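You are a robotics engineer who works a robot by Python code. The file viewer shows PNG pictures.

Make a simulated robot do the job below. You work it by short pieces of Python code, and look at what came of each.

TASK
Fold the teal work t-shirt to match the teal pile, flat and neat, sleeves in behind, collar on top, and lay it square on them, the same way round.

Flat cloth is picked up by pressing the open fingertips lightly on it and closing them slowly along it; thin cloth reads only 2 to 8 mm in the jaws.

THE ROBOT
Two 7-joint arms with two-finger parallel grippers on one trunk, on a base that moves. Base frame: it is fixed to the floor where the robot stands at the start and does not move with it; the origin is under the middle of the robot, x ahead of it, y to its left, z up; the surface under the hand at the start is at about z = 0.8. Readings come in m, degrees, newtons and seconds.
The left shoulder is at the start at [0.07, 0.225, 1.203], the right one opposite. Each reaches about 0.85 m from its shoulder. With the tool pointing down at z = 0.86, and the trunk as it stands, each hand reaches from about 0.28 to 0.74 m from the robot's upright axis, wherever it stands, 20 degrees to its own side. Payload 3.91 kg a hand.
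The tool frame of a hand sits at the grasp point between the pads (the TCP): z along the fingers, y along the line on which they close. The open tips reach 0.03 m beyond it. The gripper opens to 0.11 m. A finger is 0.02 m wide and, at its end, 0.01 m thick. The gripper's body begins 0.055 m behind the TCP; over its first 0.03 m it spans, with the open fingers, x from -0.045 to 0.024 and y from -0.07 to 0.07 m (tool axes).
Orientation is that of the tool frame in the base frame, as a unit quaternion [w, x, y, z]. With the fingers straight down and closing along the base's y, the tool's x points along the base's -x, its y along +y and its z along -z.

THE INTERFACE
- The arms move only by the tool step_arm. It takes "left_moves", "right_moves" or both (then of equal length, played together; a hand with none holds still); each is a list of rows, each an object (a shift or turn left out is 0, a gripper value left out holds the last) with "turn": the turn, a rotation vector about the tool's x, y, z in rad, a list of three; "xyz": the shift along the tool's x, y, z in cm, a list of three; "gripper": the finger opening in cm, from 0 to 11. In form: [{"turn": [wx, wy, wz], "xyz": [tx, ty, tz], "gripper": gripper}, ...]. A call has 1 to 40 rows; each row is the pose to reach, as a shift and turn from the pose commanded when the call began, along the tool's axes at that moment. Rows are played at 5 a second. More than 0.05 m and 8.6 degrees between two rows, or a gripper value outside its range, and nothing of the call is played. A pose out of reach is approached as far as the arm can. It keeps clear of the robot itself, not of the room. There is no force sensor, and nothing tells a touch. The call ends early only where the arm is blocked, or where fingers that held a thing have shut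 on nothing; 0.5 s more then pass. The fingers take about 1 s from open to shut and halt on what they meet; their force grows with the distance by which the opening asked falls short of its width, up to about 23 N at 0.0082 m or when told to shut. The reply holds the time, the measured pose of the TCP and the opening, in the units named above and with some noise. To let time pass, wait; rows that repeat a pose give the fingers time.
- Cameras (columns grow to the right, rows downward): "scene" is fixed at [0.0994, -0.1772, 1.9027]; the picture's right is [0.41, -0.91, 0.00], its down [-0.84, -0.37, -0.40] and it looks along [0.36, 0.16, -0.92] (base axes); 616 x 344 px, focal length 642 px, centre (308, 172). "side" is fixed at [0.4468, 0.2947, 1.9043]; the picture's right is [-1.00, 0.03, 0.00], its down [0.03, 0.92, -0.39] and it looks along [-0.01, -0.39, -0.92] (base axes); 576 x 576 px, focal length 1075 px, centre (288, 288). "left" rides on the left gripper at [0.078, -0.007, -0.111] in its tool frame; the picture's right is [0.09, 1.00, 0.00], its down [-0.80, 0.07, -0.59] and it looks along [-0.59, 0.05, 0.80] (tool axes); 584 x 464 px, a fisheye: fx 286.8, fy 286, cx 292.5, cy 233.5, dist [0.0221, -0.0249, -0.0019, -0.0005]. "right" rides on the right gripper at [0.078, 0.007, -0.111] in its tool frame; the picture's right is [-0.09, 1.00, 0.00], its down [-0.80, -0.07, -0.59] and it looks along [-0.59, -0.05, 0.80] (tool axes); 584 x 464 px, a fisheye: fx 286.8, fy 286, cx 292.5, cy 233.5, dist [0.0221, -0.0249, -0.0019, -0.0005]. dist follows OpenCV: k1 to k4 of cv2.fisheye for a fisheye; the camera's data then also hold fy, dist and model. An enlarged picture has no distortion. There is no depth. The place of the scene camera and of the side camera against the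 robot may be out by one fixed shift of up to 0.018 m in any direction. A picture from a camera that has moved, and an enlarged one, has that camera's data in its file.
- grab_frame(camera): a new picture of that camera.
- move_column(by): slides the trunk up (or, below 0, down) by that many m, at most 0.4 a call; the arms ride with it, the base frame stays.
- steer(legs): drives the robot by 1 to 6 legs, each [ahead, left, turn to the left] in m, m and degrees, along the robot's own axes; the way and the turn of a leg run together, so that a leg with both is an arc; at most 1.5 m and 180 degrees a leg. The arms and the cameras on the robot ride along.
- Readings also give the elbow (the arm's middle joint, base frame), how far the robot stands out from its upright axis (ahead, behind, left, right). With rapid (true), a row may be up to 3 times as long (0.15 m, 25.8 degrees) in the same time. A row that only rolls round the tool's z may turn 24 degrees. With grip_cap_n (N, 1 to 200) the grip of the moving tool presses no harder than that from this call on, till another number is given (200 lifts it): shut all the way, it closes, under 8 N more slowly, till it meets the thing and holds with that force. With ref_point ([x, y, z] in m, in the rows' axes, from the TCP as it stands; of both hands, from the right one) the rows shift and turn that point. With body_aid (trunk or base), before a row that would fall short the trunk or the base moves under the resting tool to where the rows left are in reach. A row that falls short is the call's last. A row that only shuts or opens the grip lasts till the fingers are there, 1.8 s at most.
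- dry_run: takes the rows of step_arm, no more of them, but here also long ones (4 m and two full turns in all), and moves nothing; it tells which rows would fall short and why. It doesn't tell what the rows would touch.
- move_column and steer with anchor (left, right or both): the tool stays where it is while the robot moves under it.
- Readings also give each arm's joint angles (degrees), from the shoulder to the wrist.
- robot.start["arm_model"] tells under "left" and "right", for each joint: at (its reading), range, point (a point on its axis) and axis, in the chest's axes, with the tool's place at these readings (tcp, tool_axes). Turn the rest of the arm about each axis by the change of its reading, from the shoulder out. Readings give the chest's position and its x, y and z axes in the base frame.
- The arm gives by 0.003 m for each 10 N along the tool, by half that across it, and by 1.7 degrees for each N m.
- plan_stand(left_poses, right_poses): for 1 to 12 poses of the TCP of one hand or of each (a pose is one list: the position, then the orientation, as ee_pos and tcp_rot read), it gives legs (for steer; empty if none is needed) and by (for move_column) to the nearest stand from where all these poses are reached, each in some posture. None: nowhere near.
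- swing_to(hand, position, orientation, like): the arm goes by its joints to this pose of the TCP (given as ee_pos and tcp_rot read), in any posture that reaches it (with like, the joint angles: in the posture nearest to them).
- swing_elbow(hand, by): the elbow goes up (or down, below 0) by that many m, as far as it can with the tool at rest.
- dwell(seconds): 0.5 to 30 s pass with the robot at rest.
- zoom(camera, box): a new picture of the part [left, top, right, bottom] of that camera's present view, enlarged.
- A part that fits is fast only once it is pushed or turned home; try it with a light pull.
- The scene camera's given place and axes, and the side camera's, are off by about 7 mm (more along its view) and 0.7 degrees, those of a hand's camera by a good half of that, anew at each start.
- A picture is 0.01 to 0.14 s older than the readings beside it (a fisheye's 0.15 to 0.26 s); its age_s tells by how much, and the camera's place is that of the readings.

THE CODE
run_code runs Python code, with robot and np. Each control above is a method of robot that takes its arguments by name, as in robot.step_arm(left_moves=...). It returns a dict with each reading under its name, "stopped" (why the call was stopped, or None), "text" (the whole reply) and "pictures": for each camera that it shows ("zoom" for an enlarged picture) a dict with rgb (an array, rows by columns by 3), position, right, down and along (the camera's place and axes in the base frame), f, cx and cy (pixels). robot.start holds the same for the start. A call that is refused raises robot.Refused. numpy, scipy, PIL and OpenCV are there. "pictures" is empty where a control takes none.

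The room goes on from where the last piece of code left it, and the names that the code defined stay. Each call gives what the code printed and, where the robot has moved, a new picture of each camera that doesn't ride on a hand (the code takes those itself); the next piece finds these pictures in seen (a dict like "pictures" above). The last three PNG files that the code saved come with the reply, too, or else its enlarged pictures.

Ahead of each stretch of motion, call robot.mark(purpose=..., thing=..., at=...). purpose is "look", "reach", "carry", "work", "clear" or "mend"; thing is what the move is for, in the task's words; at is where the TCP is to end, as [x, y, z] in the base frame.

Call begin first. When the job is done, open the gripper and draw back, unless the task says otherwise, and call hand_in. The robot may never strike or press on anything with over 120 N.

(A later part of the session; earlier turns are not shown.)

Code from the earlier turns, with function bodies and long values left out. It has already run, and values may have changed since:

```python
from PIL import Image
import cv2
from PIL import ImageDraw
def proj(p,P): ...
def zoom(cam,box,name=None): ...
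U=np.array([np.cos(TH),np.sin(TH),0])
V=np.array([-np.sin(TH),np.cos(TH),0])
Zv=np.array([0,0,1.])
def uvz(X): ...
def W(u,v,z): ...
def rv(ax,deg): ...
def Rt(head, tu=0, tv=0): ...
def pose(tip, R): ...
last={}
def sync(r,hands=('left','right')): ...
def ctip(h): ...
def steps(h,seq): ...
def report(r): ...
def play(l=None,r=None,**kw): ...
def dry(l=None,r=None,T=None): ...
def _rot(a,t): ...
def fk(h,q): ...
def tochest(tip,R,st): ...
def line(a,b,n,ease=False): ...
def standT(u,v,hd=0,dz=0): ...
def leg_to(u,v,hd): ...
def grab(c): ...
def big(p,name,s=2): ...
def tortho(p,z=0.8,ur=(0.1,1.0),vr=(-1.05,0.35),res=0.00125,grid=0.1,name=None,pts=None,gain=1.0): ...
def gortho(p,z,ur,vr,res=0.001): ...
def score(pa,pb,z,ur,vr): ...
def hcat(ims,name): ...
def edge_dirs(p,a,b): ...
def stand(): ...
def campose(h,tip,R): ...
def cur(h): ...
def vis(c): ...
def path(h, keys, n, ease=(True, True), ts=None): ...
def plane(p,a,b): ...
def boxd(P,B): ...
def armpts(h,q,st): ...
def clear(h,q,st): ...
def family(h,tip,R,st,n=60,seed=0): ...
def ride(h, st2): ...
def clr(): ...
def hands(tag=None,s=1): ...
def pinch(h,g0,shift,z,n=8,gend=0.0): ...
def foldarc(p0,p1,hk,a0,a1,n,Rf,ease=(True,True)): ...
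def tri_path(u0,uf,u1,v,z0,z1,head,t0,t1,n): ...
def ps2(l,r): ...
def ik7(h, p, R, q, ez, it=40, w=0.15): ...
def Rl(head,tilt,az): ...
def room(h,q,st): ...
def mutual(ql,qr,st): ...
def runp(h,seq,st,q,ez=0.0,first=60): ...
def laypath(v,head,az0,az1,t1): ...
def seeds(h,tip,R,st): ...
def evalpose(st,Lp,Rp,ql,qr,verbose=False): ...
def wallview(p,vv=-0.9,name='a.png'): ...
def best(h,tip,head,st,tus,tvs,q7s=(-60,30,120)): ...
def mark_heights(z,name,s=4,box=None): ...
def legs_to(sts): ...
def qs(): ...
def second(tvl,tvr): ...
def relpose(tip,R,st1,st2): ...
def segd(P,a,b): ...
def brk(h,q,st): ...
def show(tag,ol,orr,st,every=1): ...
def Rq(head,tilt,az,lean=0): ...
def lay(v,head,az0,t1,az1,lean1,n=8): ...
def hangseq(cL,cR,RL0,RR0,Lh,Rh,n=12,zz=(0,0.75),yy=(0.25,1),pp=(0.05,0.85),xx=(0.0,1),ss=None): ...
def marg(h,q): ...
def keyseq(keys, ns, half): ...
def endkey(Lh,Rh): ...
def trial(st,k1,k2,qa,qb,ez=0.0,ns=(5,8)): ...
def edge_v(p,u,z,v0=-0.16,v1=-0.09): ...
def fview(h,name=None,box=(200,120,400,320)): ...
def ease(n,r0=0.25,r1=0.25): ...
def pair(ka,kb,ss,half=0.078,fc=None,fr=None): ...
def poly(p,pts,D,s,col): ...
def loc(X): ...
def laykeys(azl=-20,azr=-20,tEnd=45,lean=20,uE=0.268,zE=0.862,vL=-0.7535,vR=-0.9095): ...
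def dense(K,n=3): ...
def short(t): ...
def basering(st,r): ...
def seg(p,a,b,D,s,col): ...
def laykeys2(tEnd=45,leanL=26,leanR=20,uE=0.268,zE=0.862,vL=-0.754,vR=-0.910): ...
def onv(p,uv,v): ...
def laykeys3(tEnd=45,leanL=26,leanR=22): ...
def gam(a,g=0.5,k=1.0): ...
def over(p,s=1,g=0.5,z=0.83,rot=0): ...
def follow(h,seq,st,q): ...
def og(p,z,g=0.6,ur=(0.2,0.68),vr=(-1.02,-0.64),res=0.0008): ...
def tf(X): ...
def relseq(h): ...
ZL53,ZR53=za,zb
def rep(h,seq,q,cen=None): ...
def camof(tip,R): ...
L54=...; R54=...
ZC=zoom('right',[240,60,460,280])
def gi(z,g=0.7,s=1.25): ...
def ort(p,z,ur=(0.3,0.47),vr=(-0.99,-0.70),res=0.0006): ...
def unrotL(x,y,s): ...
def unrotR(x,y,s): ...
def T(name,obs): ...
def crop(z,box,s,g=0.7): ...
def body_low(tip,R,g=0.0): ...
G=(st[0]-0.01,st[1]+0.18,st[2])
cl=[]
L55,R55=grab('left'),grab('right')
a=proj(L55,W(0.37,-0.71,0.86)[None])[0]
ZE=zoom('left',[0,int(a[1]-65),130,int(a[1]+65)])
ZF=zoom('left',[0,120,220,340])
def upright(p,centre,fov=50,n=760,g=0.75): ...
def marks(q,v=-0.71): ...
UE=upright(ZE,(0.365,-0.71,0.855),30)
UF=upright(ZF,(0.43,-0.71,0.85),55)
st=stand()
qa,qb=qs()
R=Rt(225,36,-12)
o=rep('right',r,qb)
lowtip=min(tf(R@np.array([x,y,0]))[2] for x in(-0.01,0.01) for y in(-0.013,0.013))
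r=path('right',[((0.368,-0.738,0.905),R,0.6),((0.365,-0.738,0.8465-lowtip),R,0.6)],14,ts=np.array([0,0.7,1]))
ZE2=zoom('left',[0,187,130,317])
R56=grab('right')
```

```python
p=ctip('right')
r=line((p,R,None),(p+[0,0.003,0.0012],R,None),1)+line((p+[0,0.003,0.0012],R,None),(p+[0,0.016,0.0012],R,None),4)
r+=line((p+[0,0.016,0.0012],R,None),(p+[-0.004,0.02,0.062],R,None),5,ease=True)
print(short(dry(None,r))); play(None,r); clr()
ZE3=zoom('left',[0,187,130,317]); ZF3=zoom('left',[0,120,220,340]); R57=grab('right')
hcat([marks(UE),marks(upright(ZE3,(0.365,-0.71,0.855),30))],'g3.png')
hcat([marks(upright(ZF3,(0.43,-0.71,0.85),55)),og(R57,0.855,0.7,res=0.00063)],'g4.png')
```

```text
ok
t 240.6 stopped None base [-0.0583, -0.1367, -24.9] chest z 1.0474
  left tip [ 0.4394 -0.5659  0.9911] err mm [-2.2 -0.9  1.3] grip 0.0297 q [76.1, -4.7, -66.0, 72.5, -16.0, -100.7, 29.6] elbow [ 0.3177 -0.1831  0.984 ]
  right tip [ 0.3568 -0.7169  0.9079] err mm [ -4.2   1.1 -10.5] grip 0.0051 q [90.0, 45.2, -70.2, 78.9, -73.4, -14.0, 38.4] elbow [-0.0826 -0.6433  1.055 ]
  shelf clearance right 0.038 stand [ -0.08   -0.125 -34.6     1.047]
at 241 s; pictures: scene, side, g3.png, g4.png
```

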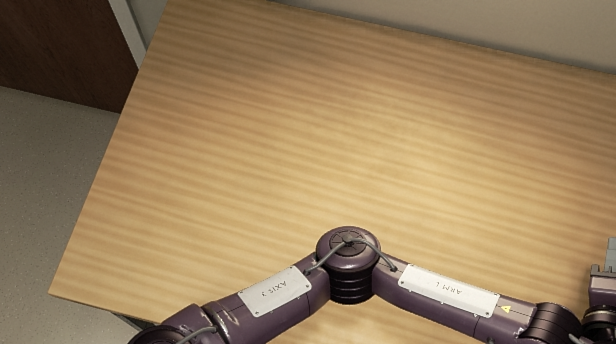

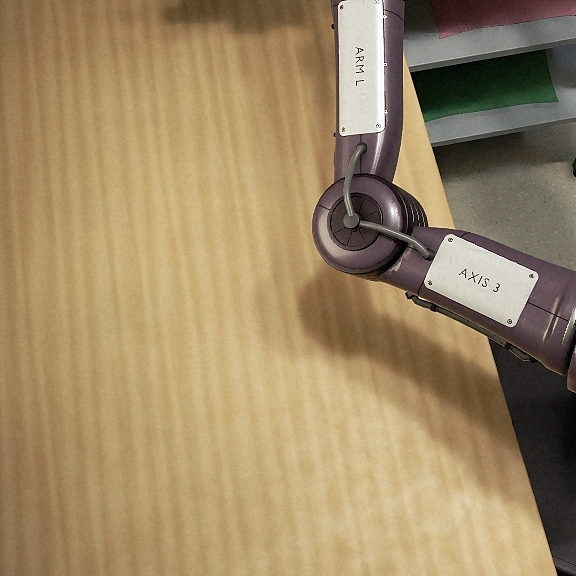

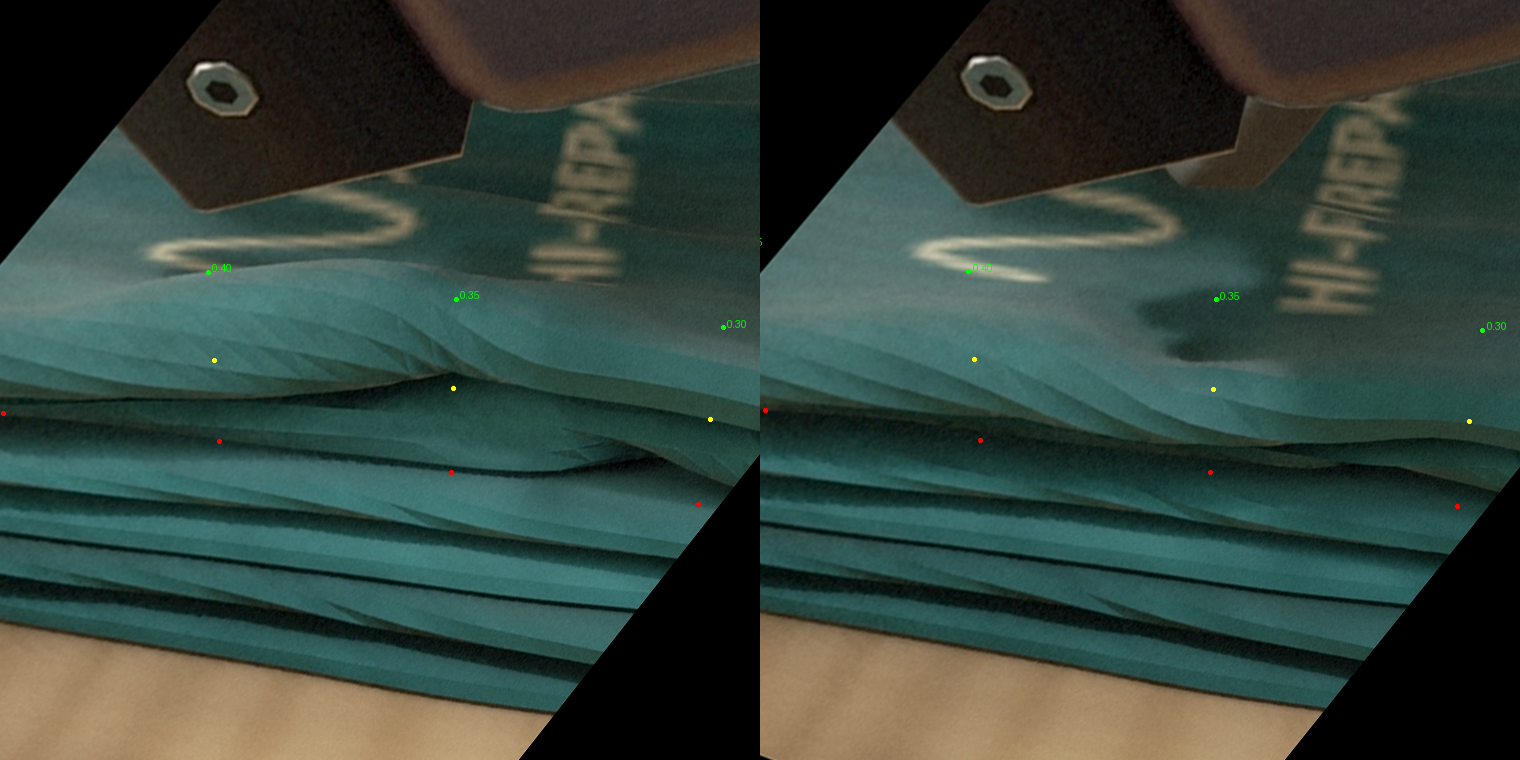

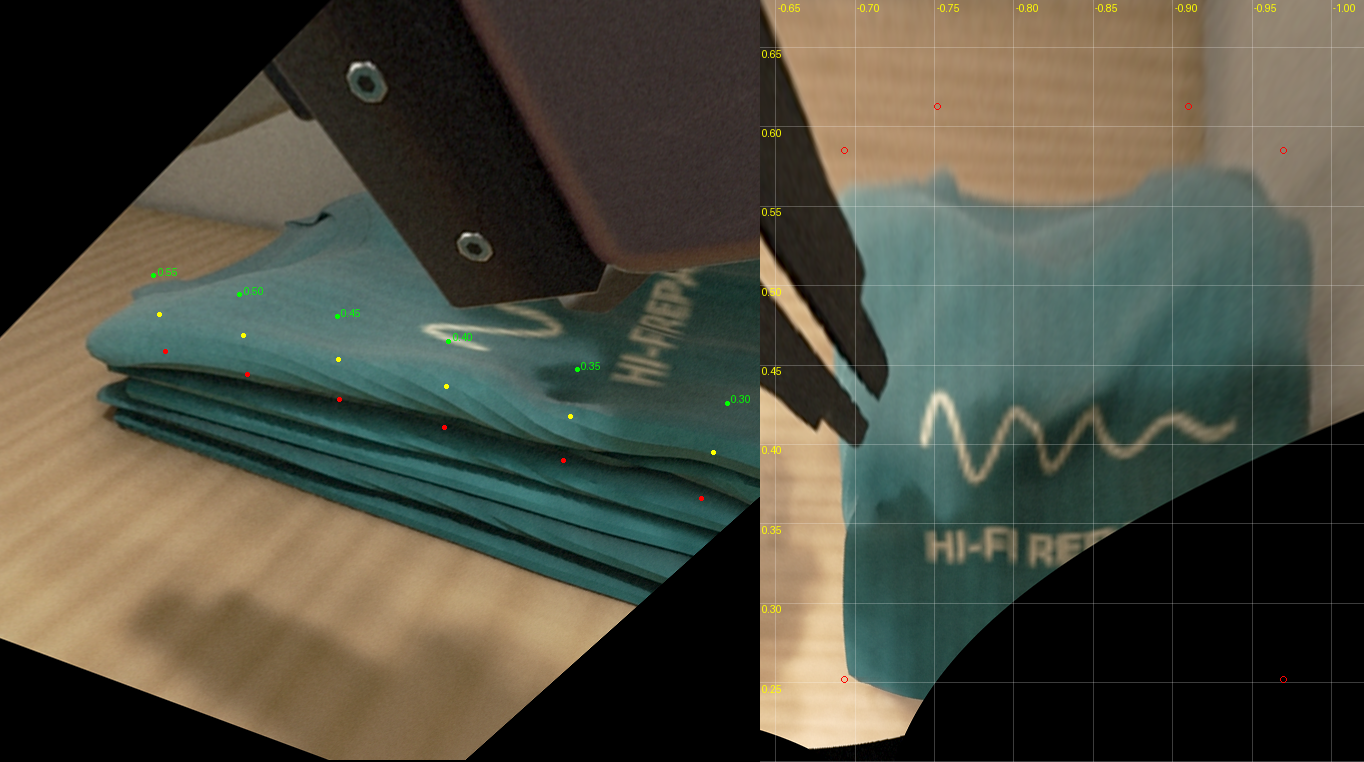

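```python
qc=qs()[1].copy(); stc=stand(); print(last['text'][:600])
robot.mark(purpose='mend',thing='ease the right wrist away from the wall shelf',at=[float(a) for a in W(0.345,-0.712,0.915)])
R2_=Rt(225,54,-12)
r=path('right',[((0.358,-0.717,0.898),Rt(225,42,-12),None),((0.365,-0.717,0.905),R2_,None)],5,ease=(False,True),ts=np.array([0,0.4,1]))
print(steps('right',r),body_low(r[-1][0],R2_),body_low(r[1][0],r[1][1]))
play(None,r); clr()
def jp(h,q,st):
    P,Rr,pts,axs=fk(h,q); Rz=rv(Zv,st[2]); c=np.array([st[0],st[1],st[3]])+Rz@np.array([0.004,0,0]); return pts@Rz.T+c,axs@Rz.T
print('at the stop',jp('right',qc,stc)[0][3:].round(3),jp('right',qc,stc)[1][3:].round(2))
print('now',jp('right',qs()[1],stand())[0][3:].round(3))
```

```text
clock: 240.6
left_ee_pos: [0.5005, -0.4831, 1.002]
left_tcp_rot: [0.491, 0.426, 0.707, 0.279]
left_grip_width: 0.0297
left_joint angles: [76.1, -4.7, -66.0, 72.5, -16.0, -100.7, 29.6]
left_elbow: [0.344, -0.127, 0.984]
right_ee_pos: [0.4547, -0.6437, 0.9319]
right_tcp_rot: [0.255, -0.438, 0.841, -0.188]
right_grip_width: 0.0051
right_joint angles: [90.0, 45.2, -70.2, 78.9, -73.4, -14.0, 38.4]
right_elbow: [0.027, -0.648, 1.055]
right joints allow a turn about the tool's z of: [140.0, -240.0]
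trunk travel left (down, up): [-0.546, 0.394]
robot x, y, heading: [-0.0583, -0.1367, -24.9]
stands out
(np.float64(0.01693498174388515), np.float64(4.503219220510637)) [[0.261, -0.676, 0.894], [0.236, -0.671, 0.911]] [[0.254, -0.674, 0.907], [0.234, -0.668, 0.929]]
t 241.1 stopped stopped in row 1 (right hand): the arm was blocked; the commanded pose is now the measured one base [-0.0574, -0.1373, -24.8] chest z 1.0493
  left tip [ 0.442  -0.5651  0.9914] err mm [ 0.4 -0.1  1.6] grip 0.0297 q [76.1, -4.8, -66.2, 72.4, -15.9, -100.7, 29.8] elbow [ 0.3187 -0.1833  0.986 ]
  right tip [ 0.3596 -0.7158  0.9076] err mm [-5.4  1.2  2.6] grip 0.0051 q [89.5, 45.4, -69.8, 79.0, -73.2, -14.1, 38.2] elbow [-0.0817 -0.6444  1.055 ]
clock: 241.1
left_ee_pos: [0.5029, -0.4818, 1.0023]
left_tcp_rot: [0.491, 0.426, 0.707, 0.279]
left_grip_width: 0.0297
left_joint angles: [76.1, -4.8, -66.2, 72.4, -15.9, -100.7, 29.8]
left_elbow: [0.345, -0.127, 0.986]
right_ee_pos: [0.4573, -0.6423, 0.9316]
right_tcp_rot: [0.255, -0.439, 0.841, -0.186]
right_grip_width: 0.0051
right_joint angles: [89.5, 45.4, -69.8, 79.0, -73.2, -14.1, 38.2]
right_elbow: [0.028, -0.649, 1.055]
right joints allow a turn about the tool's z of: [140.0, -240.0]
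trunk travel left (down, up): [-0.543, 0.397]
robot x, y, heading: [-0.0574, -0.1373, -24.8]
stands out: [0.71, 0.26, 0.28, 0.5]
chest position: [-0.0546, -0.1431, 1.0493]
chest axes: [[0.9063, -0.4226, -0.0051], [0.4226, 0.9063, 0.0017], [0.0039, -0.0037, 1.0]]
stopped in row 1 (right hand): the arm was blocked; the commanded pose is now the measured one
  shelf clearance right 0.038 stand [ -0.08   -0.126 -34.5     1.049]
at the stop [[-0.079 -0.641  1.056]
 [ 0.189 -0.668  1.15 ]
 [ 0.234 -0.664  1.09 ]
 [ 0.265 -0.675  1.046]] [[-0.34 -0.06  0.94]
 [-0.   -1.   -0.06]
 [ 0.81 -0.04  0.59]
 [ 0.57 -0.2  -0.8 ]]
now [[-0.078 -0.642  1.056]
 [ 0.19  -0.67   1.15 ]
 [ 0.235 -0.666  1.09 ]
 [ 0.266 -0.676  1.046]]
at 241 s; pictures: scene, side
```

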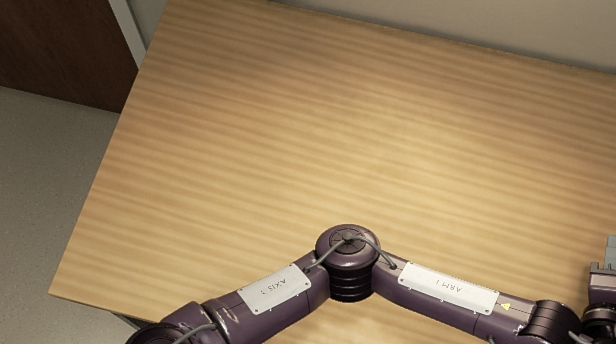

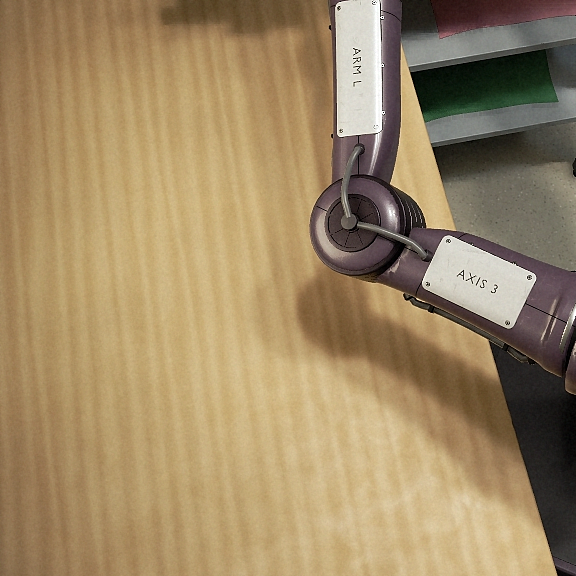

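```python
sync(last)
_armpts0=armpts
def armpts(h,q,st):
    P,rad,el=_armpts0(h,q,st); J,A=jp(h,q,st); s=np.linspace(0,1,6)[:,None]
    ex=np.vstack([J[3]+(J[4]-J[3])*s,J[4]+A[4]*0.03,J[4]-A[4]*0.03]); return np.vstack([ex,P]),np.r_[np.linspace(0.07,0.045,6),0.042,0.042,rad],el
st=stand(); qa,qb=qs(); print('now',room('right',qb,st)[0])
p,R0,_=cur('right')
r=line((p,R0,None),(p+[0,0,-0.012],Rt(225,41,-12),None),2)+line((p+[0,0,-0.012],Rt(225,41,-12),None),(p+[0.004,0,-0.003],Rt(225,56,-12),None),4)
o=follow('right',r,st,qb); print([round(room('right',x[0],st)[0],3) for x in o],steps('right',r),body_low(r[-1][0],r[-1][1]))
res=play(None,r)
if res['stopped']: sync(res)
clr(); print(jp('right',qs()[1],stand())[0][3:].round(3),last['chest axes'])
```

```text
now -0.01191927123004495
[np.float64(0.009), np.float64(0.025), np.float64(0.036), np.float64(0.048), np.float64(0.061), np.float64(0.074)] (np.float64(0.007125766985756726), np.float64(3.7433001590082533)) [[0.259, -0.675, 0.89], [0.235, -0.67, 0.906]]
t 242.7 stopped None base [-0.0579, -0.137, -24.8] chest z 1.0486
  left tip [ 0.441  -0.5647  0.9914] err mm [-0.9  0.4  0. ] grip 0.0297 q [76.0, -4.7, -66.1, 72.5, -16.0, -100.6, 29.7] elbow [ 0.3187 -0.1833  0.985 ]
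  right tip [ 0.3621 -0.7155  0.9053] err mm [-1.5  0.3  0.7] grip 0.0051 q [74.8, 60.2, -65.7, 95.9, -44.0, -13.9, 33.9] elbow [-0.1628 -0.6499  1.013 ]
  shelf clearance right 0.067 stand [ -0.08   -0.125 -34.5     1.049]
[[-0.159 -0.648  1.015]
 [ 0.12  -0.673  1.071]
 [ 0.183 -0.668  1.031]
 [ 0.229 -0.678  1.002]] [[0.906, -0.4232, -0.0045], [0.4232, 0.906, 0.0023], [0.0032, -0.004, 1.0]]
at 243 s; pictures: scene, side
```

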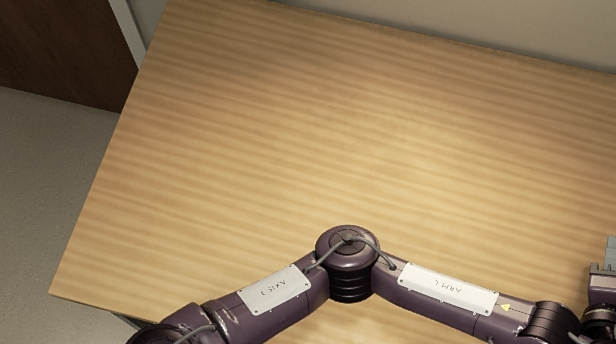

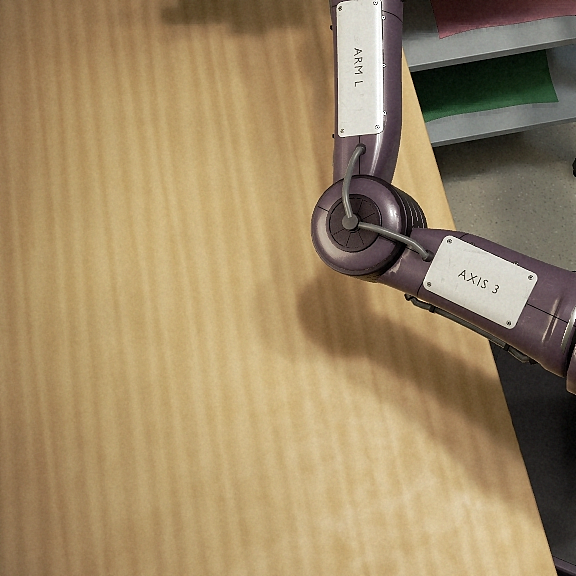

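```python
L58,R58=grab('left'),grab('right'); print(uvz(R58['position']),uvz(R57['position']),uvz(R56['position']))
ZG=zoom('right',[0,0,300,300]); ZH=zoom('left',[0,187,130,317])
hcat([Image.fromarray(gam(R58['rgb'],0.7)).resize((957,760),Image.LANCZOS),marks(upright(ZH,(0.365,-0.71,0.855),30))],'k1.png')
def teal(p):
    a=cv2.GaussianBlur(p['rgb'],(3,3),0).astype(int); return (a[...,1]-a[...,0]>6)&(a[...,2]-a[...,0]>4)
def topbound(p,u,v):
    m=teal(p); zs=np.arange(0.90,0.825,-0.001); P=np.array([W(u,v,z) for z in zs]); uv=np.round(proj(p,P)).astype(int)
    ok=(uv[:,0]>=0)&(uv[:,0]<m.shape[1])&(uv[:,1]>=0)&(uv[:,1]<m.shape[0])
    if not ok.all() or p['rgb'][uv[:,1],uv[:,0]].sum(1).min()<25: return np.nan
    t=m[uv[:,1],uv[:,0]]; return zs[np.argmax(t)] if t.any() else np.nan
vs_=[-0.96,-0.945,-0.93,-0.91,-0.89,-0.87]
for nm,p in(('R58',R58),('R57',R57),('R56',R56)):
    print(nm,vs_)
    for u in np.arange(0.30,0.58,0.04): print('  %.2f'%u,np.round([topbound(p,u,v) for v in vs_],3))
```

```text
[ 0.2075 -0.7465  0.9415] [ 0.2243 -0.7443  0.9961] [ 0.2309 -0.7641  0.9443]
R58 [-0.96, -0.945, -0.93, -0.91, -0.89, -0.87]
  0.30 [nan nan nan nan nan nan]
  0.34 [nan nan nan nan nan nan]
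  0.38 [nan nan nan nan nan nan]
  0.42 [  nan   nan   nan   nan 0.899 0.9  ]
  0.46 [  nan   nan 0.887 0.892 0.895 0.896]
  0.50 [0.878 0.883 0.886 0.888 0.888 0.886]
  0.54 [0.877 0.879 0.881 0.881 0.879 0.876]
R57 [-0.96, -0.945, -0.93, -0.91, -0.89, -0.87]
  0.30 [nan nan nan nan nan nan]
  0.34 [nan nan nan nan nan nan]
  0.38 [nan nan nan nan 0.9 0.9]
  0.42 [0.867 0.876 0.884 0.898 0.9   0.9  ]
  0.46 [0.866 0.877 0.885 0.89  0.896 0.898]
  0.50 [0.867 0.87  0.874 0.88  0.882 0.881]
  0.54 [0.855 0.86  0.864 0.866 0.865 0.86 ]
R56 [-0.96, -0.945, -0.93, -0.91, -0.89, -0.87]
  0.30 [nan nan nan nan nan nan]
  0.34 [nan nan nan nan nan 0.9]
  0.38 [  nan 0.874 0.88  0.888 0.896 0.9  ]
  0.42 [0.869 0.875 0.881 0.889 0.894 0.897]
  0.46 [0.87  0.876 0.88  0.885 0.887 0.887]
  0.50 [0.868 0.873 0.876 0.877 0.878 0.877]
  0.54 [0.864 0.867 0.867 0.868 0.866 0.862]
at 243 s; pictures: k1.png
```

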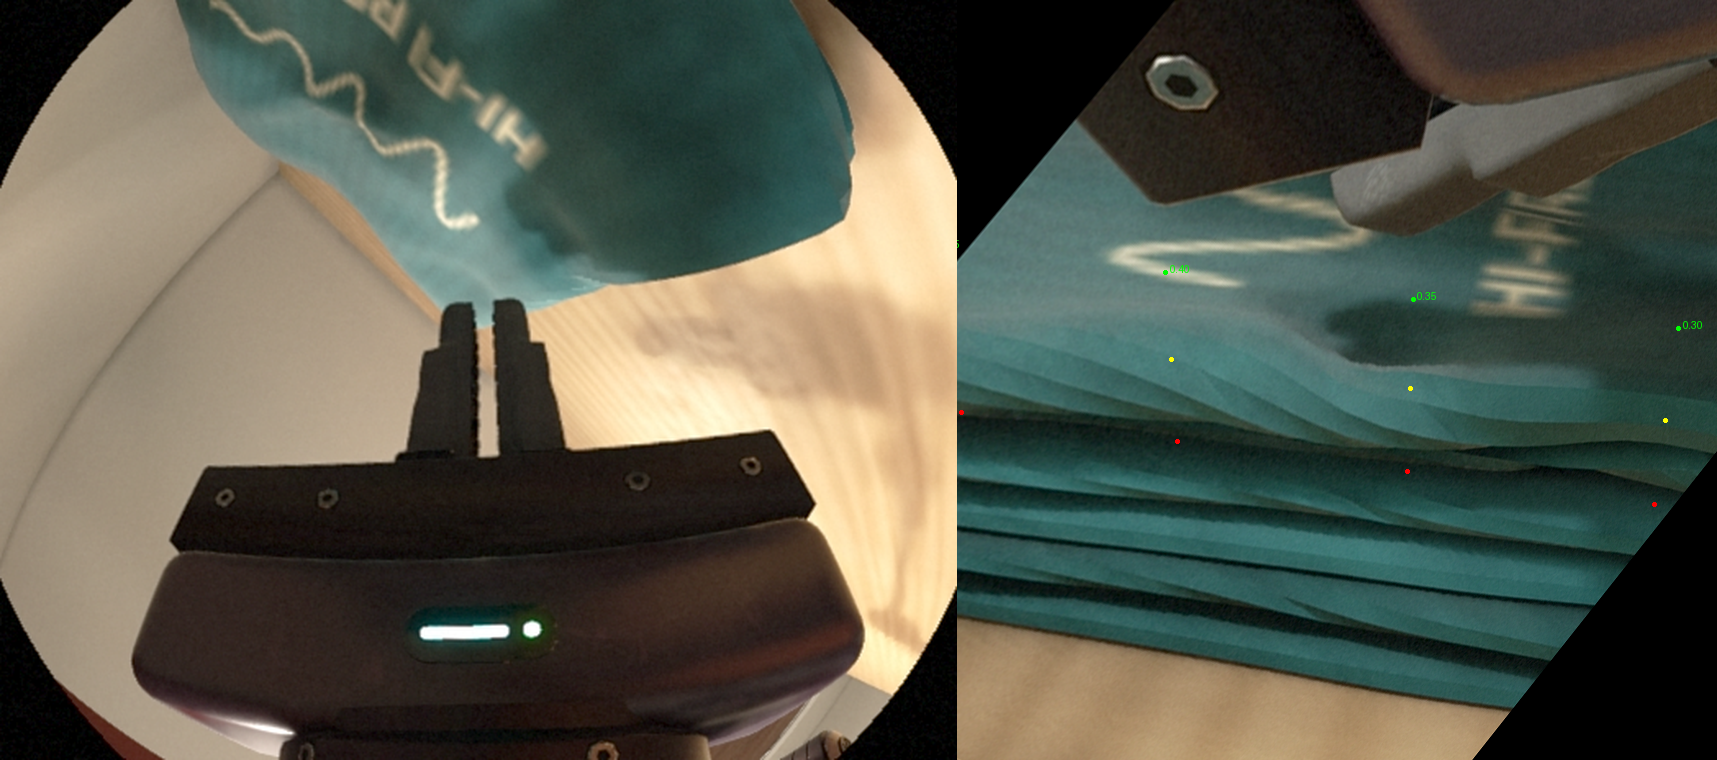

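```python
ur=(0.26,0.60); vr=(-0.985,-0.68); res=0.001
us=np.arange(ur[1],ur[0],-res); vs=np.arange(vr[1],vr[0],-res); A_,B_=np.meshgrid(us,vs,indexing='ij')
def samp(p,z):
    P=A_[...,None]*U+B_[...,None]*V+z*Zv; uv=proj(p,P).astype(np.float32)
    g=np.log(p['rgb'][...,1].astype(np.float32)+5); m=teal(p).astype(np.float32)
    if p.get('model')!='fisheye': g=cv2.GaussianBlur(g,(0,0),1.0)
    m=cv2.dilate(m,np.ones((5,5)))
    front=((P-p['position'])@p['along'])>0
    return cv2.remap(g,uv[...,0],uv[...,1],cv2.INTER_LINEAR),cv2.remap(m,uv[...,0],uv[...,1],cv2.INTER_NEAREST)*front
def hp(g): return cv2.GaussianBlur(g,(0,0),1.5)-cv2.GaussianBlur(g,(0,0),6)
def sweep(pairs,zs):
    C=[]
    for z in zs:
        S={}; tot=0; wt=0
        for a,b in pairs:
            for p in(a,b):
                if id(p) not in S: g,m=samp(p,z); S[id(p)]=(hp(g),cv2.erode(m,np.ones((9,9))))
            (x,mx),(y,my)=S[id(a)],S[id(b)]; m=mx*my; f=lambda t:cv2.GaussianBlur(t*m,(0,0),11)
            w=f(np.ones_like(x)); tot=tot+w*f(x*y)/np.sqrt(f(x*x)*f(y*y)+1e-14); wt=wt+w
        C.append(tot/(wt+0.3))
    return np.array(C)
zs=np.arange(0.835,0.885,0.001)
C=sweep([(ZC,R55),(ZC,L54),(ZC,ZR53),(R55,L54),(ZC,R57),(R57,R55),(R57,R56),(R57,L54),(R54,R57),(R54,L54)],zs)
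H=zs[C.argmax(0)]; conf=C.max(0)
col=cv2.applyColorMap(np.clip((H-0.835)/0.05*255,0,255).astype(np.uint8),cv2.COLORMAP_JET)[...,::-1]*(conf>0.15)[...,None]
Image.fromarray(col.astype(np.uint8)).resize((610,680),Image.NEAREST).save('k2.png')
print('v   ',np.round(vs[10::20],2))
for i in range(10,len(us),25): print('%.2f'%us[i],' '.join('%3d'%round((H[i,j]-0.835)*1000) if conf[i,j]>0.15 else '  .' for j in range(10,len(vs),20)))
```

```text
v    [-0.69 -0.71 -0.73 -0.75 -0.77 -0.79 -0.81 -0.83 -0.85 -0.87 -0.89 -0.91
 -0.93 -0.95 -0.97]
0.59   5   6  14  17   7   5   3   2   2   .   .  11  17  15  14
0.56   7   0   2  24  10   2  23  23  21   .   .  14  18  17  16
0.54   0   0  23  21   3  28  29  33  36  34  41  33  33  32  20
0.51   1   4  24  25   2  27  45  44  31   .  50  34  35  14  16
0.49   9  29  24  26   0   0   0  24  31  29  27  42  43  40  26
0.46  23  21  18  17   0   .   .   0  21  30  29  13  41  42  22
0.44  26  24  19   1   4   0   0  20  21   0  24  37  38  37  19
0.41  30  29  15  17  20  17  15  14  16  16  27  25  21  41  32
0.39   .   .  43  35  30  21  15  18  18  22  26  28  29   .   .
0.36   .   .   .  46  46  28  20  18  14   .  25  11   4   .   .
0.34  11   .   .   .   .  33  25  21  14  10  20  23  21   .   .
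0.31  15  20   .  23  30   .   .   .   .   .  11  22  23   .  18
0.29  23  26   .   9  49  49   .   .   .   .  47  25  25   1   .
0.26  21  29   .   0   1   .   .   .   .   .   .  44   .   .   .
at 243 s; pictures: k2.png
```

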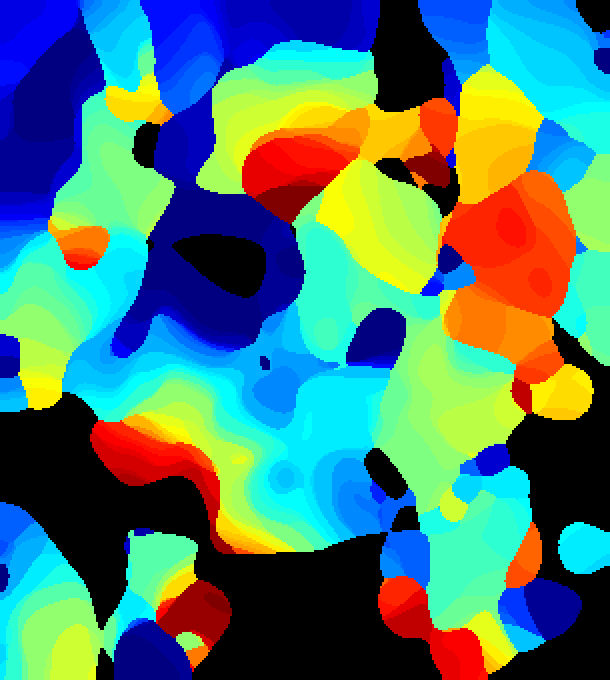

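```python
st=stand(); qa,qb=qs()
def Rtop(t,az): return Rl(0,t,az)
def rep(h,seq,q,st_=None):
    s=st if st_ is None else st_
    o=follow(h,seq,s,q); rr=[room(h,x[0],s) for x in o]
    print('  ',h,'e %.3f'%max(x[1] for x in o),'shelf %.3f low %.3f wall %.3f br %.3f'%(min(a[0] for a in rr),min(a[1] for a in rr),min(a[2] for a in rr),min(brk(h,x[0],s) for x in o)),'elbow z',np.round([a[3][2] for a in rr[::3]],2),np.degrees(o[-1][0]).round()); return o
p=ctip('right')
r1=path('right',[((0.385,-0.745,0.918),Rtop(58,-16),3.5)],19)
l1=path('left',[((0.47,-0.52,1.0),Rq(90,72,0,24),None)],19)
print(steps('right',r1),short(dry(l1,r1)),'body',min(body_low(t,R)[0][2] for t,R,g in r1))
o1=rep('left',l1,qa); o2=rep('right',r1,qb); print('mut %.3f'%min(mutual(a[0],b[0],st) for a,b in zip(o1,o2)))
G2=(-0.03,-0.275,-34.5,st[3]); ra=relpose(r1[-1][0],r1[-1][1],st,G2); la=relpose(l1[-1][0],l1[-1][1],st,G2); print(ra[0],la[0])
cl=[]
for s in np.linspace(0,1,7):
    s4=tuple(np.array(st)*(1-s)+np.array(G2)*s); cl.append(room('right',o2[-1][0],s4)[:3]+room('left',o1[-1][0],s4)[:2]+(brk('right',o2[-1][0],s4),))
print('drive',np.array(cl).min(0).round(3))
Rp_=Rtop(54,-22)
seq=line(ra,((0.485,-0.928,0.895),Rp_,None),5)+line(((0.485,-0.928,0.895),Rp_,None),((0.485,-0.928,0.857),Rp_,None),3)+line(((0.485,-0.928,0.857),Rp_,None),((0.42,-0.93,0.895),Rp_,None),4)+line(((0.42,-0.93,0.895),Rp_,None),((0.42,-0.93,0.857),Rp_,None),3)
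o3=rep('right',seq,o2[-1][0],G2); print('mut %.3f'%min(mutual(o1[-1][0],b[0],G2) for b in o3),body_low((0.485,-0.928,0.857),Rp_),short(dry(None,r1[::3]+[r1[-1]]+[relpose(t,R,G2,st) for t,R,g in seq])))
```

```text
(np.float64(0.0022511917881454795), np.float64(7.066807693909054)) ok body 0.889
   left e 0.000 shelf 0.102 low 0.111 wall 0.386 br 0.228 elbow z [0.99 0.99 0.99 0.99 0.99 0.99 0.99] [  77.    3.  -72.   78.  -10. -102.   24.]
   right e 0.000 shelf 0.059 low 0.059 wall 0.194 br 0.111 elbow z [1.01 1.02 1.03 1.03 1.04 1.05 1.05] [ 89.  57. -84.  88. -38. -11. -84.]
mut 0.058
[ 0.4352 -0.8947  0.918 ] [ 0.5202 -0.6697  1.    ]
drive [0.059 0.089 0.051 0.066 0.113 0.046]
   right e 0.000 shelf 0.059 low 0.035 wall 0.024 br 0.045 elbow z [1.05 1.05 1.04 1.03 1.04] [ 81.  56. -81.  83. -37. -14. -86.]
mut 0.091 [[0.423, -0.827, 0.871], [0.37, -0.957, 0.871]] ok
at 243 s; pictures: scene, side
```

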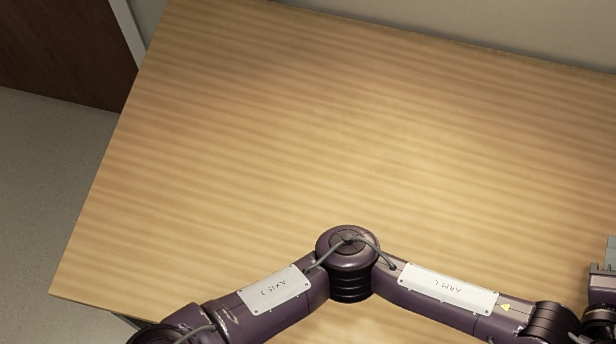

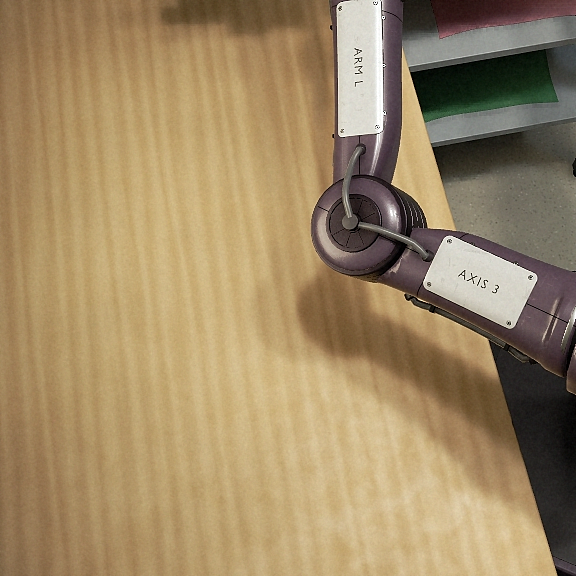

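```python
r1=path('right',[((0.385,-0.745,0.918),Rtop(58,-16),2.0)],18); l1=path('left',[((0.47,-0.52,1.0),Rq(90,72,0,24),None)],18)
print(steps('right',r1))
robot.mark(purpose='reach',thing='lump on the right side of the folded teal t-shirt',at=[float(a) for a in pose((0.485,-0.928,0.857),Rp_)[:3]])
res=play(l1,r1); clr()
st=stand(); qa,qb=qs(); G2=(-0.03,-0.275,-34.5,st[3]); cl=[]
for s in np.linspace(0,1,7):
    s4=tuple(np.array(st)*(1-s)+np.array(G2)*s); cl.append(room('right',qb,s4)[:3]+room('left',qa,s4)[:2]+(brk('right',qb,s4),))
cl=np.array(cl).min(0); print('drive',cl.round(3))
R59=grab('right')
if not res['stopped'] and cl.min()>0.035:
    r=robot.steer(legs=[leg_to(*G2[:3])]); sync(r); report(r); clr(); print('bracket',brk('right',qs()[1],stand()))
L60,R60=grab('left'),grab('right')
hcat([Image.fromarray(gam(p['rgb'],0.7)).resize((876,696),Image.LANCZOS) for p in(R59,R60)],'k3.png')
hcat([over(L60,1.5,0.7,rot=90,z=0.845),og(R60,0.86,0.7,res=0.00055)],'k4.png')
```

```text
(np.float64(0.00238954810055361), np.float64(7.5057398488102205))
t 247.3 stopped None base [-0.0578, -0.1371, -24.8] chest z 1.0431
  left tip [ 0.469  -0.5193  0.9996] err mm [-1.   0.7 -0.4] grip 0.0297 q [76.4, 3.3, -67.6, 80.7, -18.2, -104.0, 28.5] elbow [ 0.3446 -0.1502  0.98  ]
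  right tip [ 0.383  -0.745   0.9184] err mm [-2.  -0.   0.4] grip 0.0201 q [93.8, 57.7, -88.7, 89.9, -37.2, -10.6, -81.4] elbow [-0.1459 -0.6517  1.055 ]
  shelf clearance right 0.051 stand [ -0.08   -0.125 -34.5     1.043]
drive [0.051 0.095 0.059 0.061 0.104 0.045]
t 249.4 stopped None base [0.0124, -0.2775, -25.0] chest z 1.0431
  left tip [ 0.5157 -0.6683  1.0005] err mm [0. 0. 0.] grip 0.0297 q [76.7, 3.2, -68.0, 80.7, -18.2, -104.2, 28.7] elbow [ 0.393  -0.3005  0.981 ]
  right tip [ 0.4306 -0.8937  0.9186] err mm [0. 0. 0.] grip 0.0201 q [93.8, 57.7, -88.7, 89.9, -37.2, -10.6, -81.4] elbow [-0.0974 -0.801   1.055 ]
  shelf clearance right 0.051 stand [ -0.035  -0.276 -34.7     1.043]
bracket 0.044633504551879186
at 249 s; pictures: scene, side, k3.png, k4.png
```

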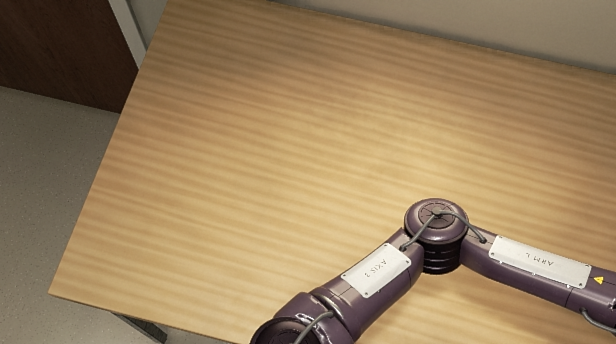

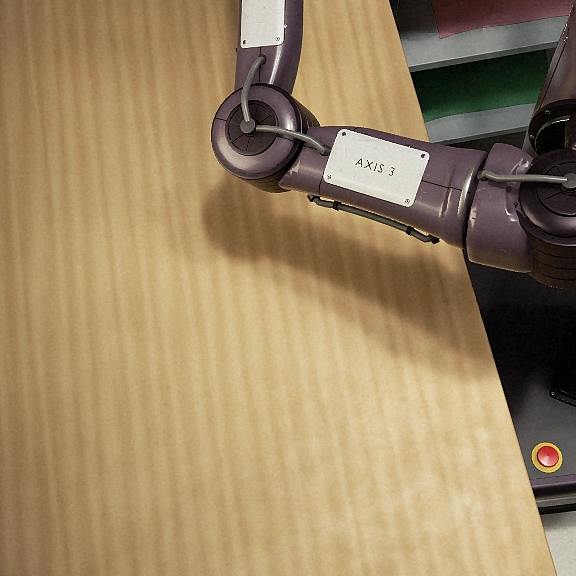

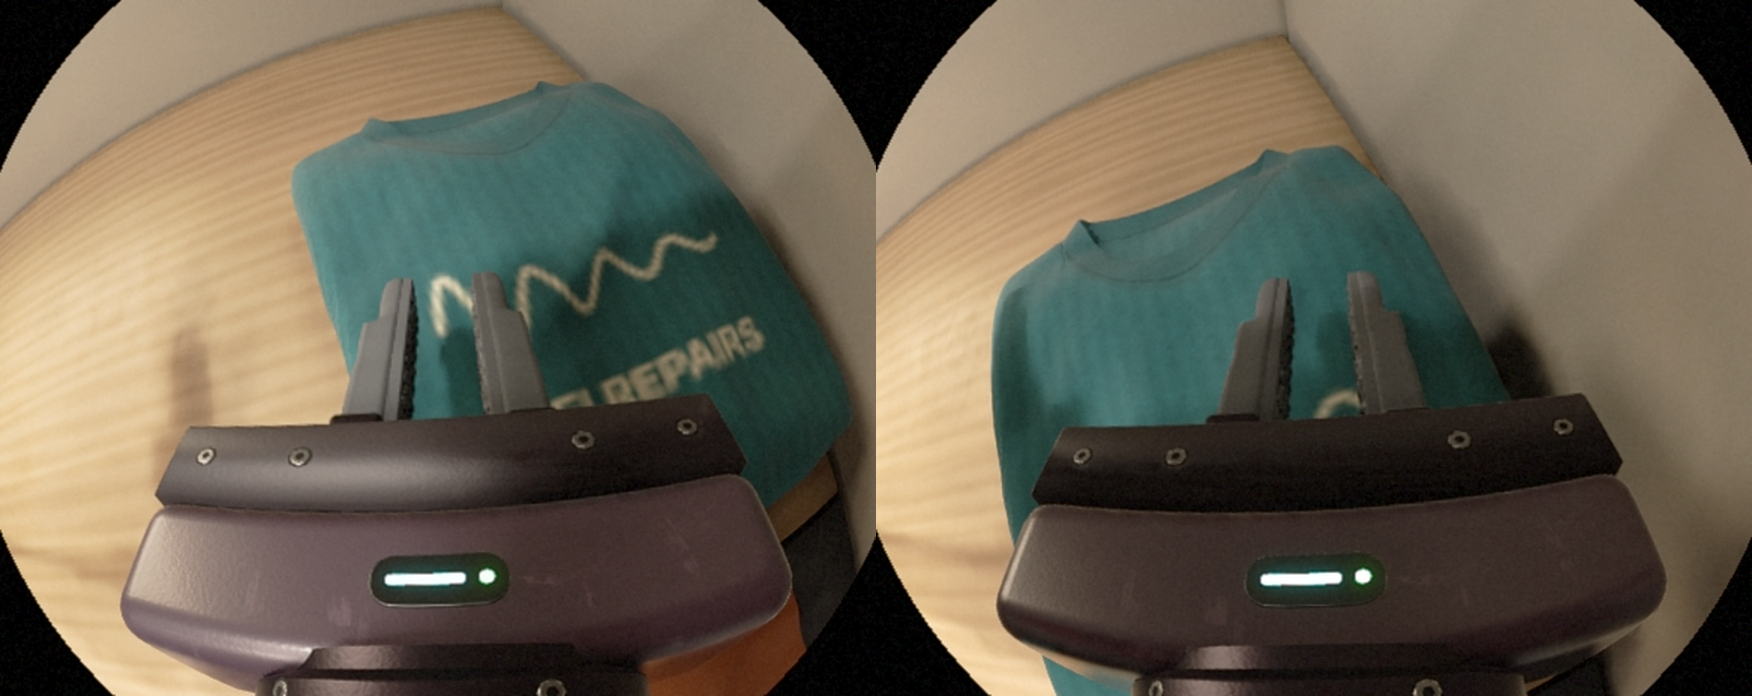

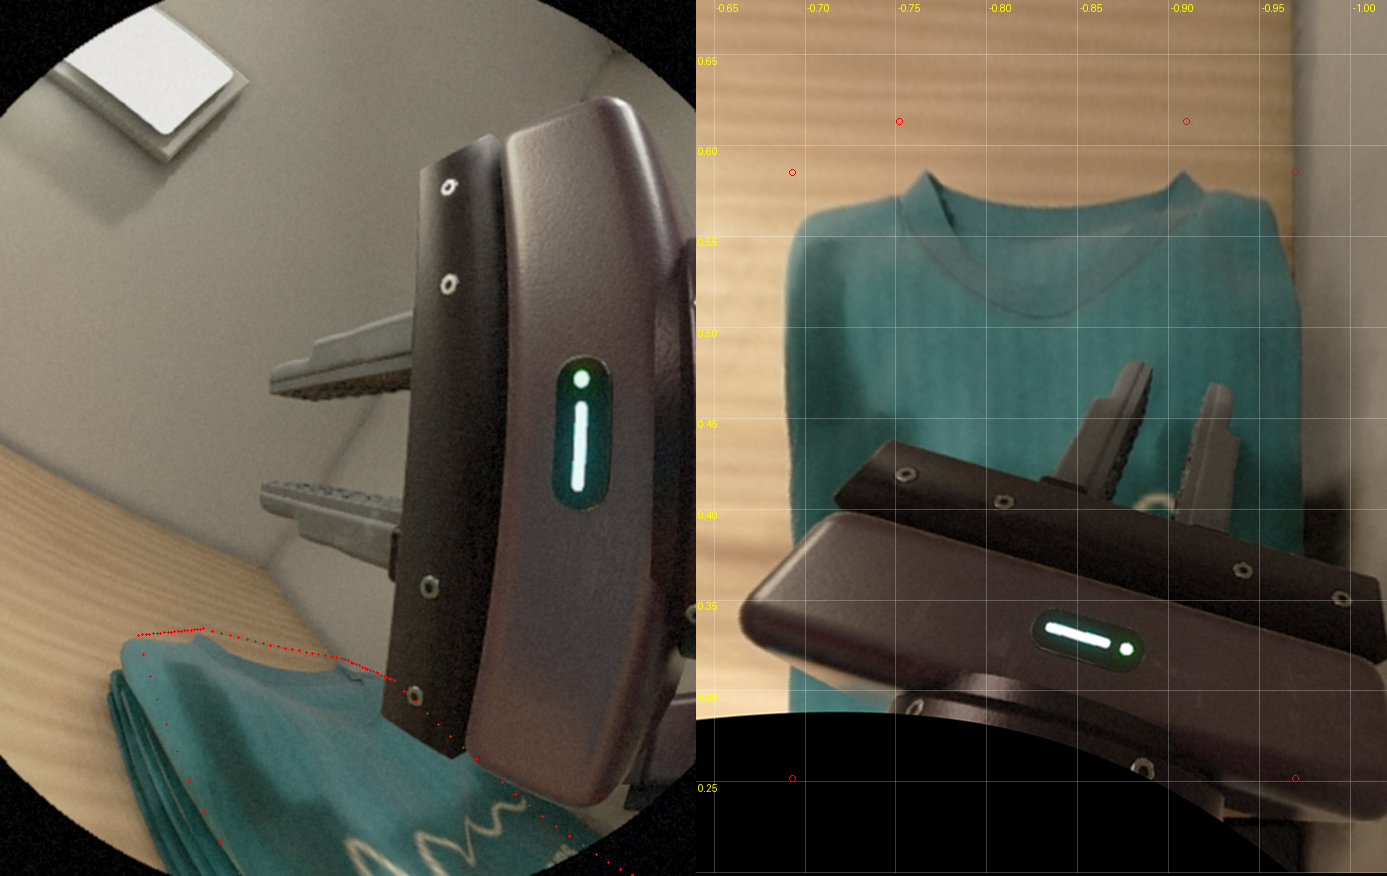

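```python
st=stand(); qa,qb=qs(); Rp_=Rtop(55,-22)
r=path('right',[((0.488,-0.927,0.895),Rp_,None),((0.488,-0.929,0.860),Rp_,None)],10,ts=np.array([0,0.58,1]))
o=rep('right',r,qb); print(steps('right',r),short(dry(None,r)))
robot.mark(purpose='work',thing='pat the right side of the folded teal t-shirt flat',at=[float(a) for a in pose((0.488,-0.929,0.86),Rp_)[:3]])
res=play(None,r); clr(); print('bracket',brk('right',qs()[1],stand()))
R61=grab('right'); L61=grab('left')
hcat([Image.fromarray(gam(R61['rgb'],0.7)).resize((876,696),Image.LANCZOS),Image.fromarray(gam(L61['rgb'],0.7)).resize((876,696),Image.LANCZOS).rotate(90)],'k5.png')
```

```text
right e 0.000 shelf 0.054 low 0.037 wall 0.025 br 0.043 elbow z [1.05 1.05 1.04 1.03] [ 86.  42. -86.  67. -35. -12. -85.]
(np.float64(0.01902879392867742), np.float64(1.4183033544965609)) ok
t 251.7 stopped None base [0.0125, -0.2775, -25.0] chest z 1.0432
  left tip [ 0.5158 -0.6681  1.0003] err mm [ 0.   0.2 -0.2] grip 0.0297 q [76.7, 3.1, -68.0, 80.6, -18.2, -104.2, 28.8] elbow [ 0.393  -0.3005  0.981 ]
  right tip [ 0.4888 -0.9289  0.8619] err mm [0.8 0.1 1.9] grip 0.0201 q [89.1, 43.1, -90.5, 69.8, -34.0, -11.5, -82.2] elbow [-0.0223 -0.7895  1.04  ]
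  shelf clearance right 0.066 stand [ -0.034  -0.276 -34.7     1.043]
bracket 0.08471923371971989
at 253 s; pictures: scene, side, k5.png
```

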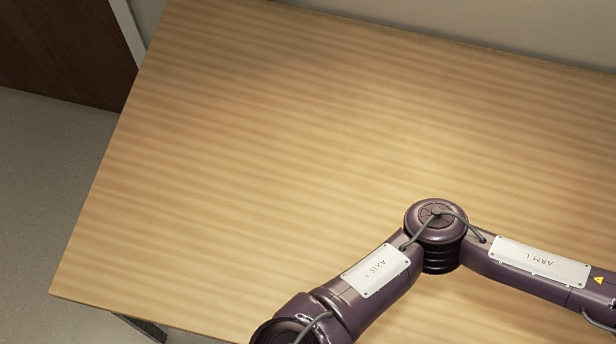

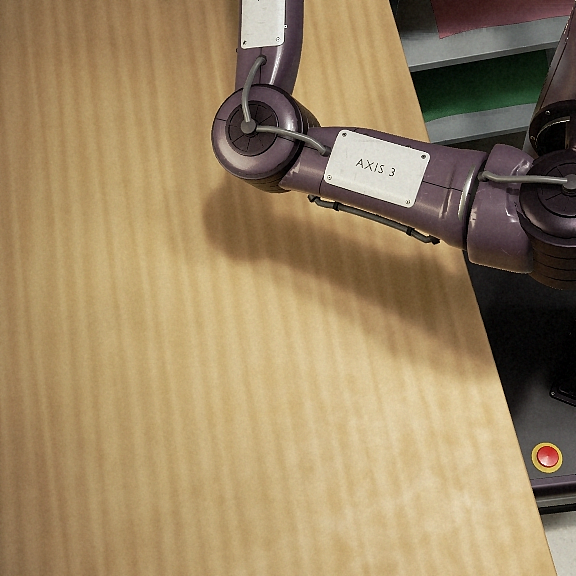

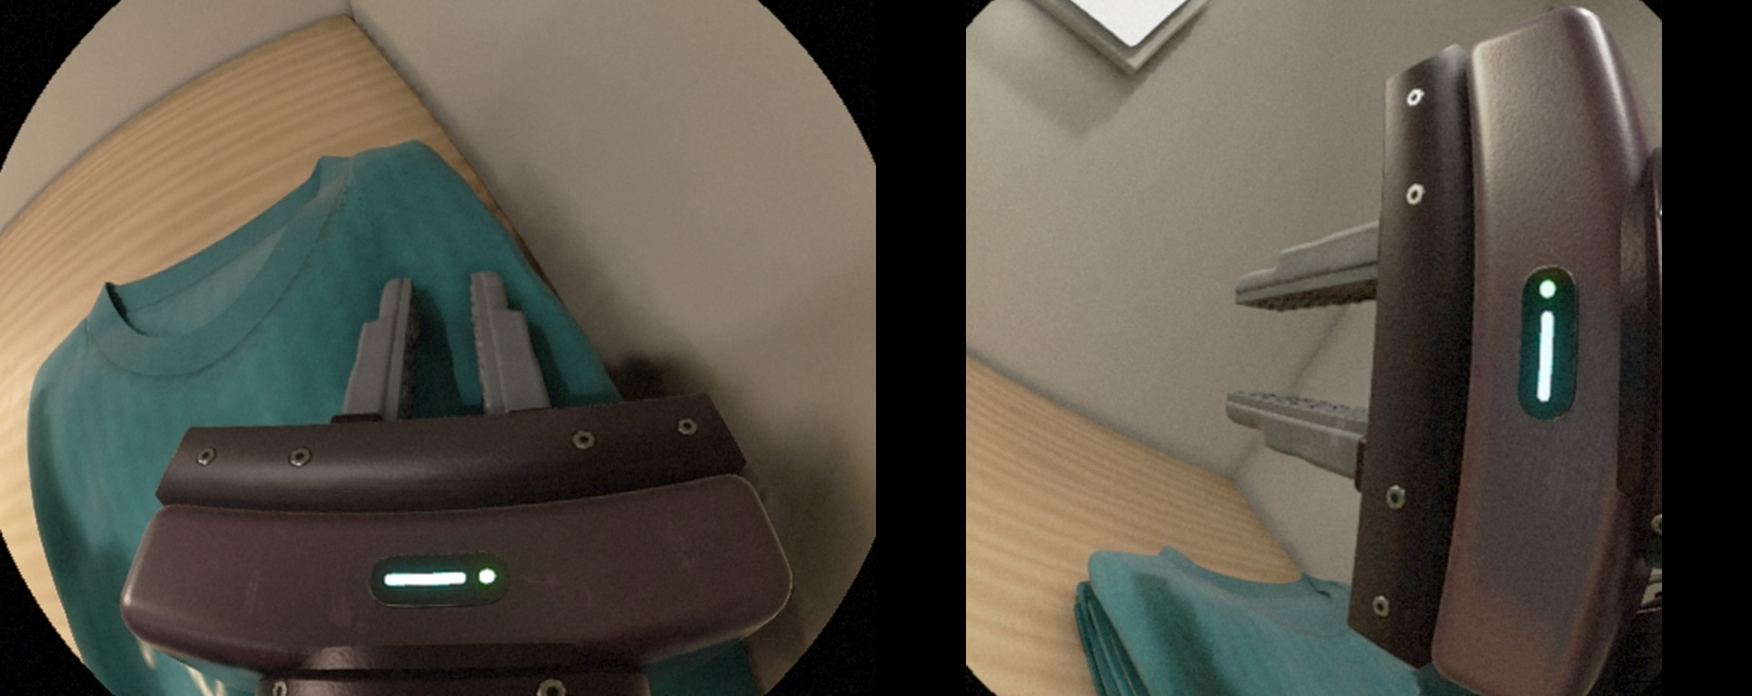

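```python
st=stand(); qa,qb=qs(); p=ctip('right')
a=(np.array([0.484,-0.928,0.882]),Rp_,None); b=(np.array([0.45,-0.929,0.892]),Rp_,None); c=(np.array([0.417,-0.931,0.882]),Rp_,None); d_=(np.array([0.415,-0.932,0.8575]),Rp_,None)
r=path('right',[a,b,c,d_],10,ts=np.array([0,0.27,0.5,0.73,1]))+[d_]
e_=(np.array([0.412,-0.929,0.885]),Rp_,2.0); f_=(np.array([0.41,-0.885,0.918]),Rtop(59,-18),6.0)
r+=line((d_[0],Rp_,2.0),e_,3,ease=False)+line(e_,f_,5,ease=True)
o=rep('right',r,qb); print(steps('right',r),short(dry(None,r)))
rr=[room('right',x[0],st) for x in o]
if min(x[0] for x in rr)>0.04 and min(x[2] for x in rr)>0.015 and min(brk('right',x[0],st) for x in o)>0.035:
    res=play(None,r); clr(); print('bracket',brk('right',qs()[1],stand()))
    R62=grab('right'); L62=grab('left')
    hcat([Image.fromarray(gam(R62['rgb'],0.7)).resize((876,696),Image.LANCZOS),og(R62,0.86,0.7,res=0.00069)],'k6.png')
```

```text
right e 0.000 shelf 0.063 low 0.034 wall 0.022 br 0.051 elbow z [1.04 1.04 1.04 1.03 1.03 1.03 1.03] [ 85.  61. -79.  95. -39. -15. -83.]
(np.float64(0.02225356293663313), np.float64(1.6742588015262039)) ok
t 260.9 stopped None base [0.0125, -0.2775, -25.0] chest z 1.0442
  left tip [ 0.516  -0.6685  1.0001] err mm [ 0.2 -0.2 -0.4] grip 0.0297 q [76.6, 3.2, -68.1, 80.6, -18.1, -104.1, 28.9] elbow [ 0.393  -0.3005  0.982 ]
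  right tip [ 0.4114 -0.8857  0.9174] err mm [ 1.4 -0.7 -0.6] grip 0.0594 q [92.2, 61.7, -87.4, 96.2, -36.7, -14.4, -79.6] elbow [-0.1186 -0.8005  1.052 ]
  shelf clearance right 0.055 stand [ -0.034  -0.276 -34.7     1.044]
bracket 0.058405408238372966
at 261 s; pictures: scene, side, k6.png
```

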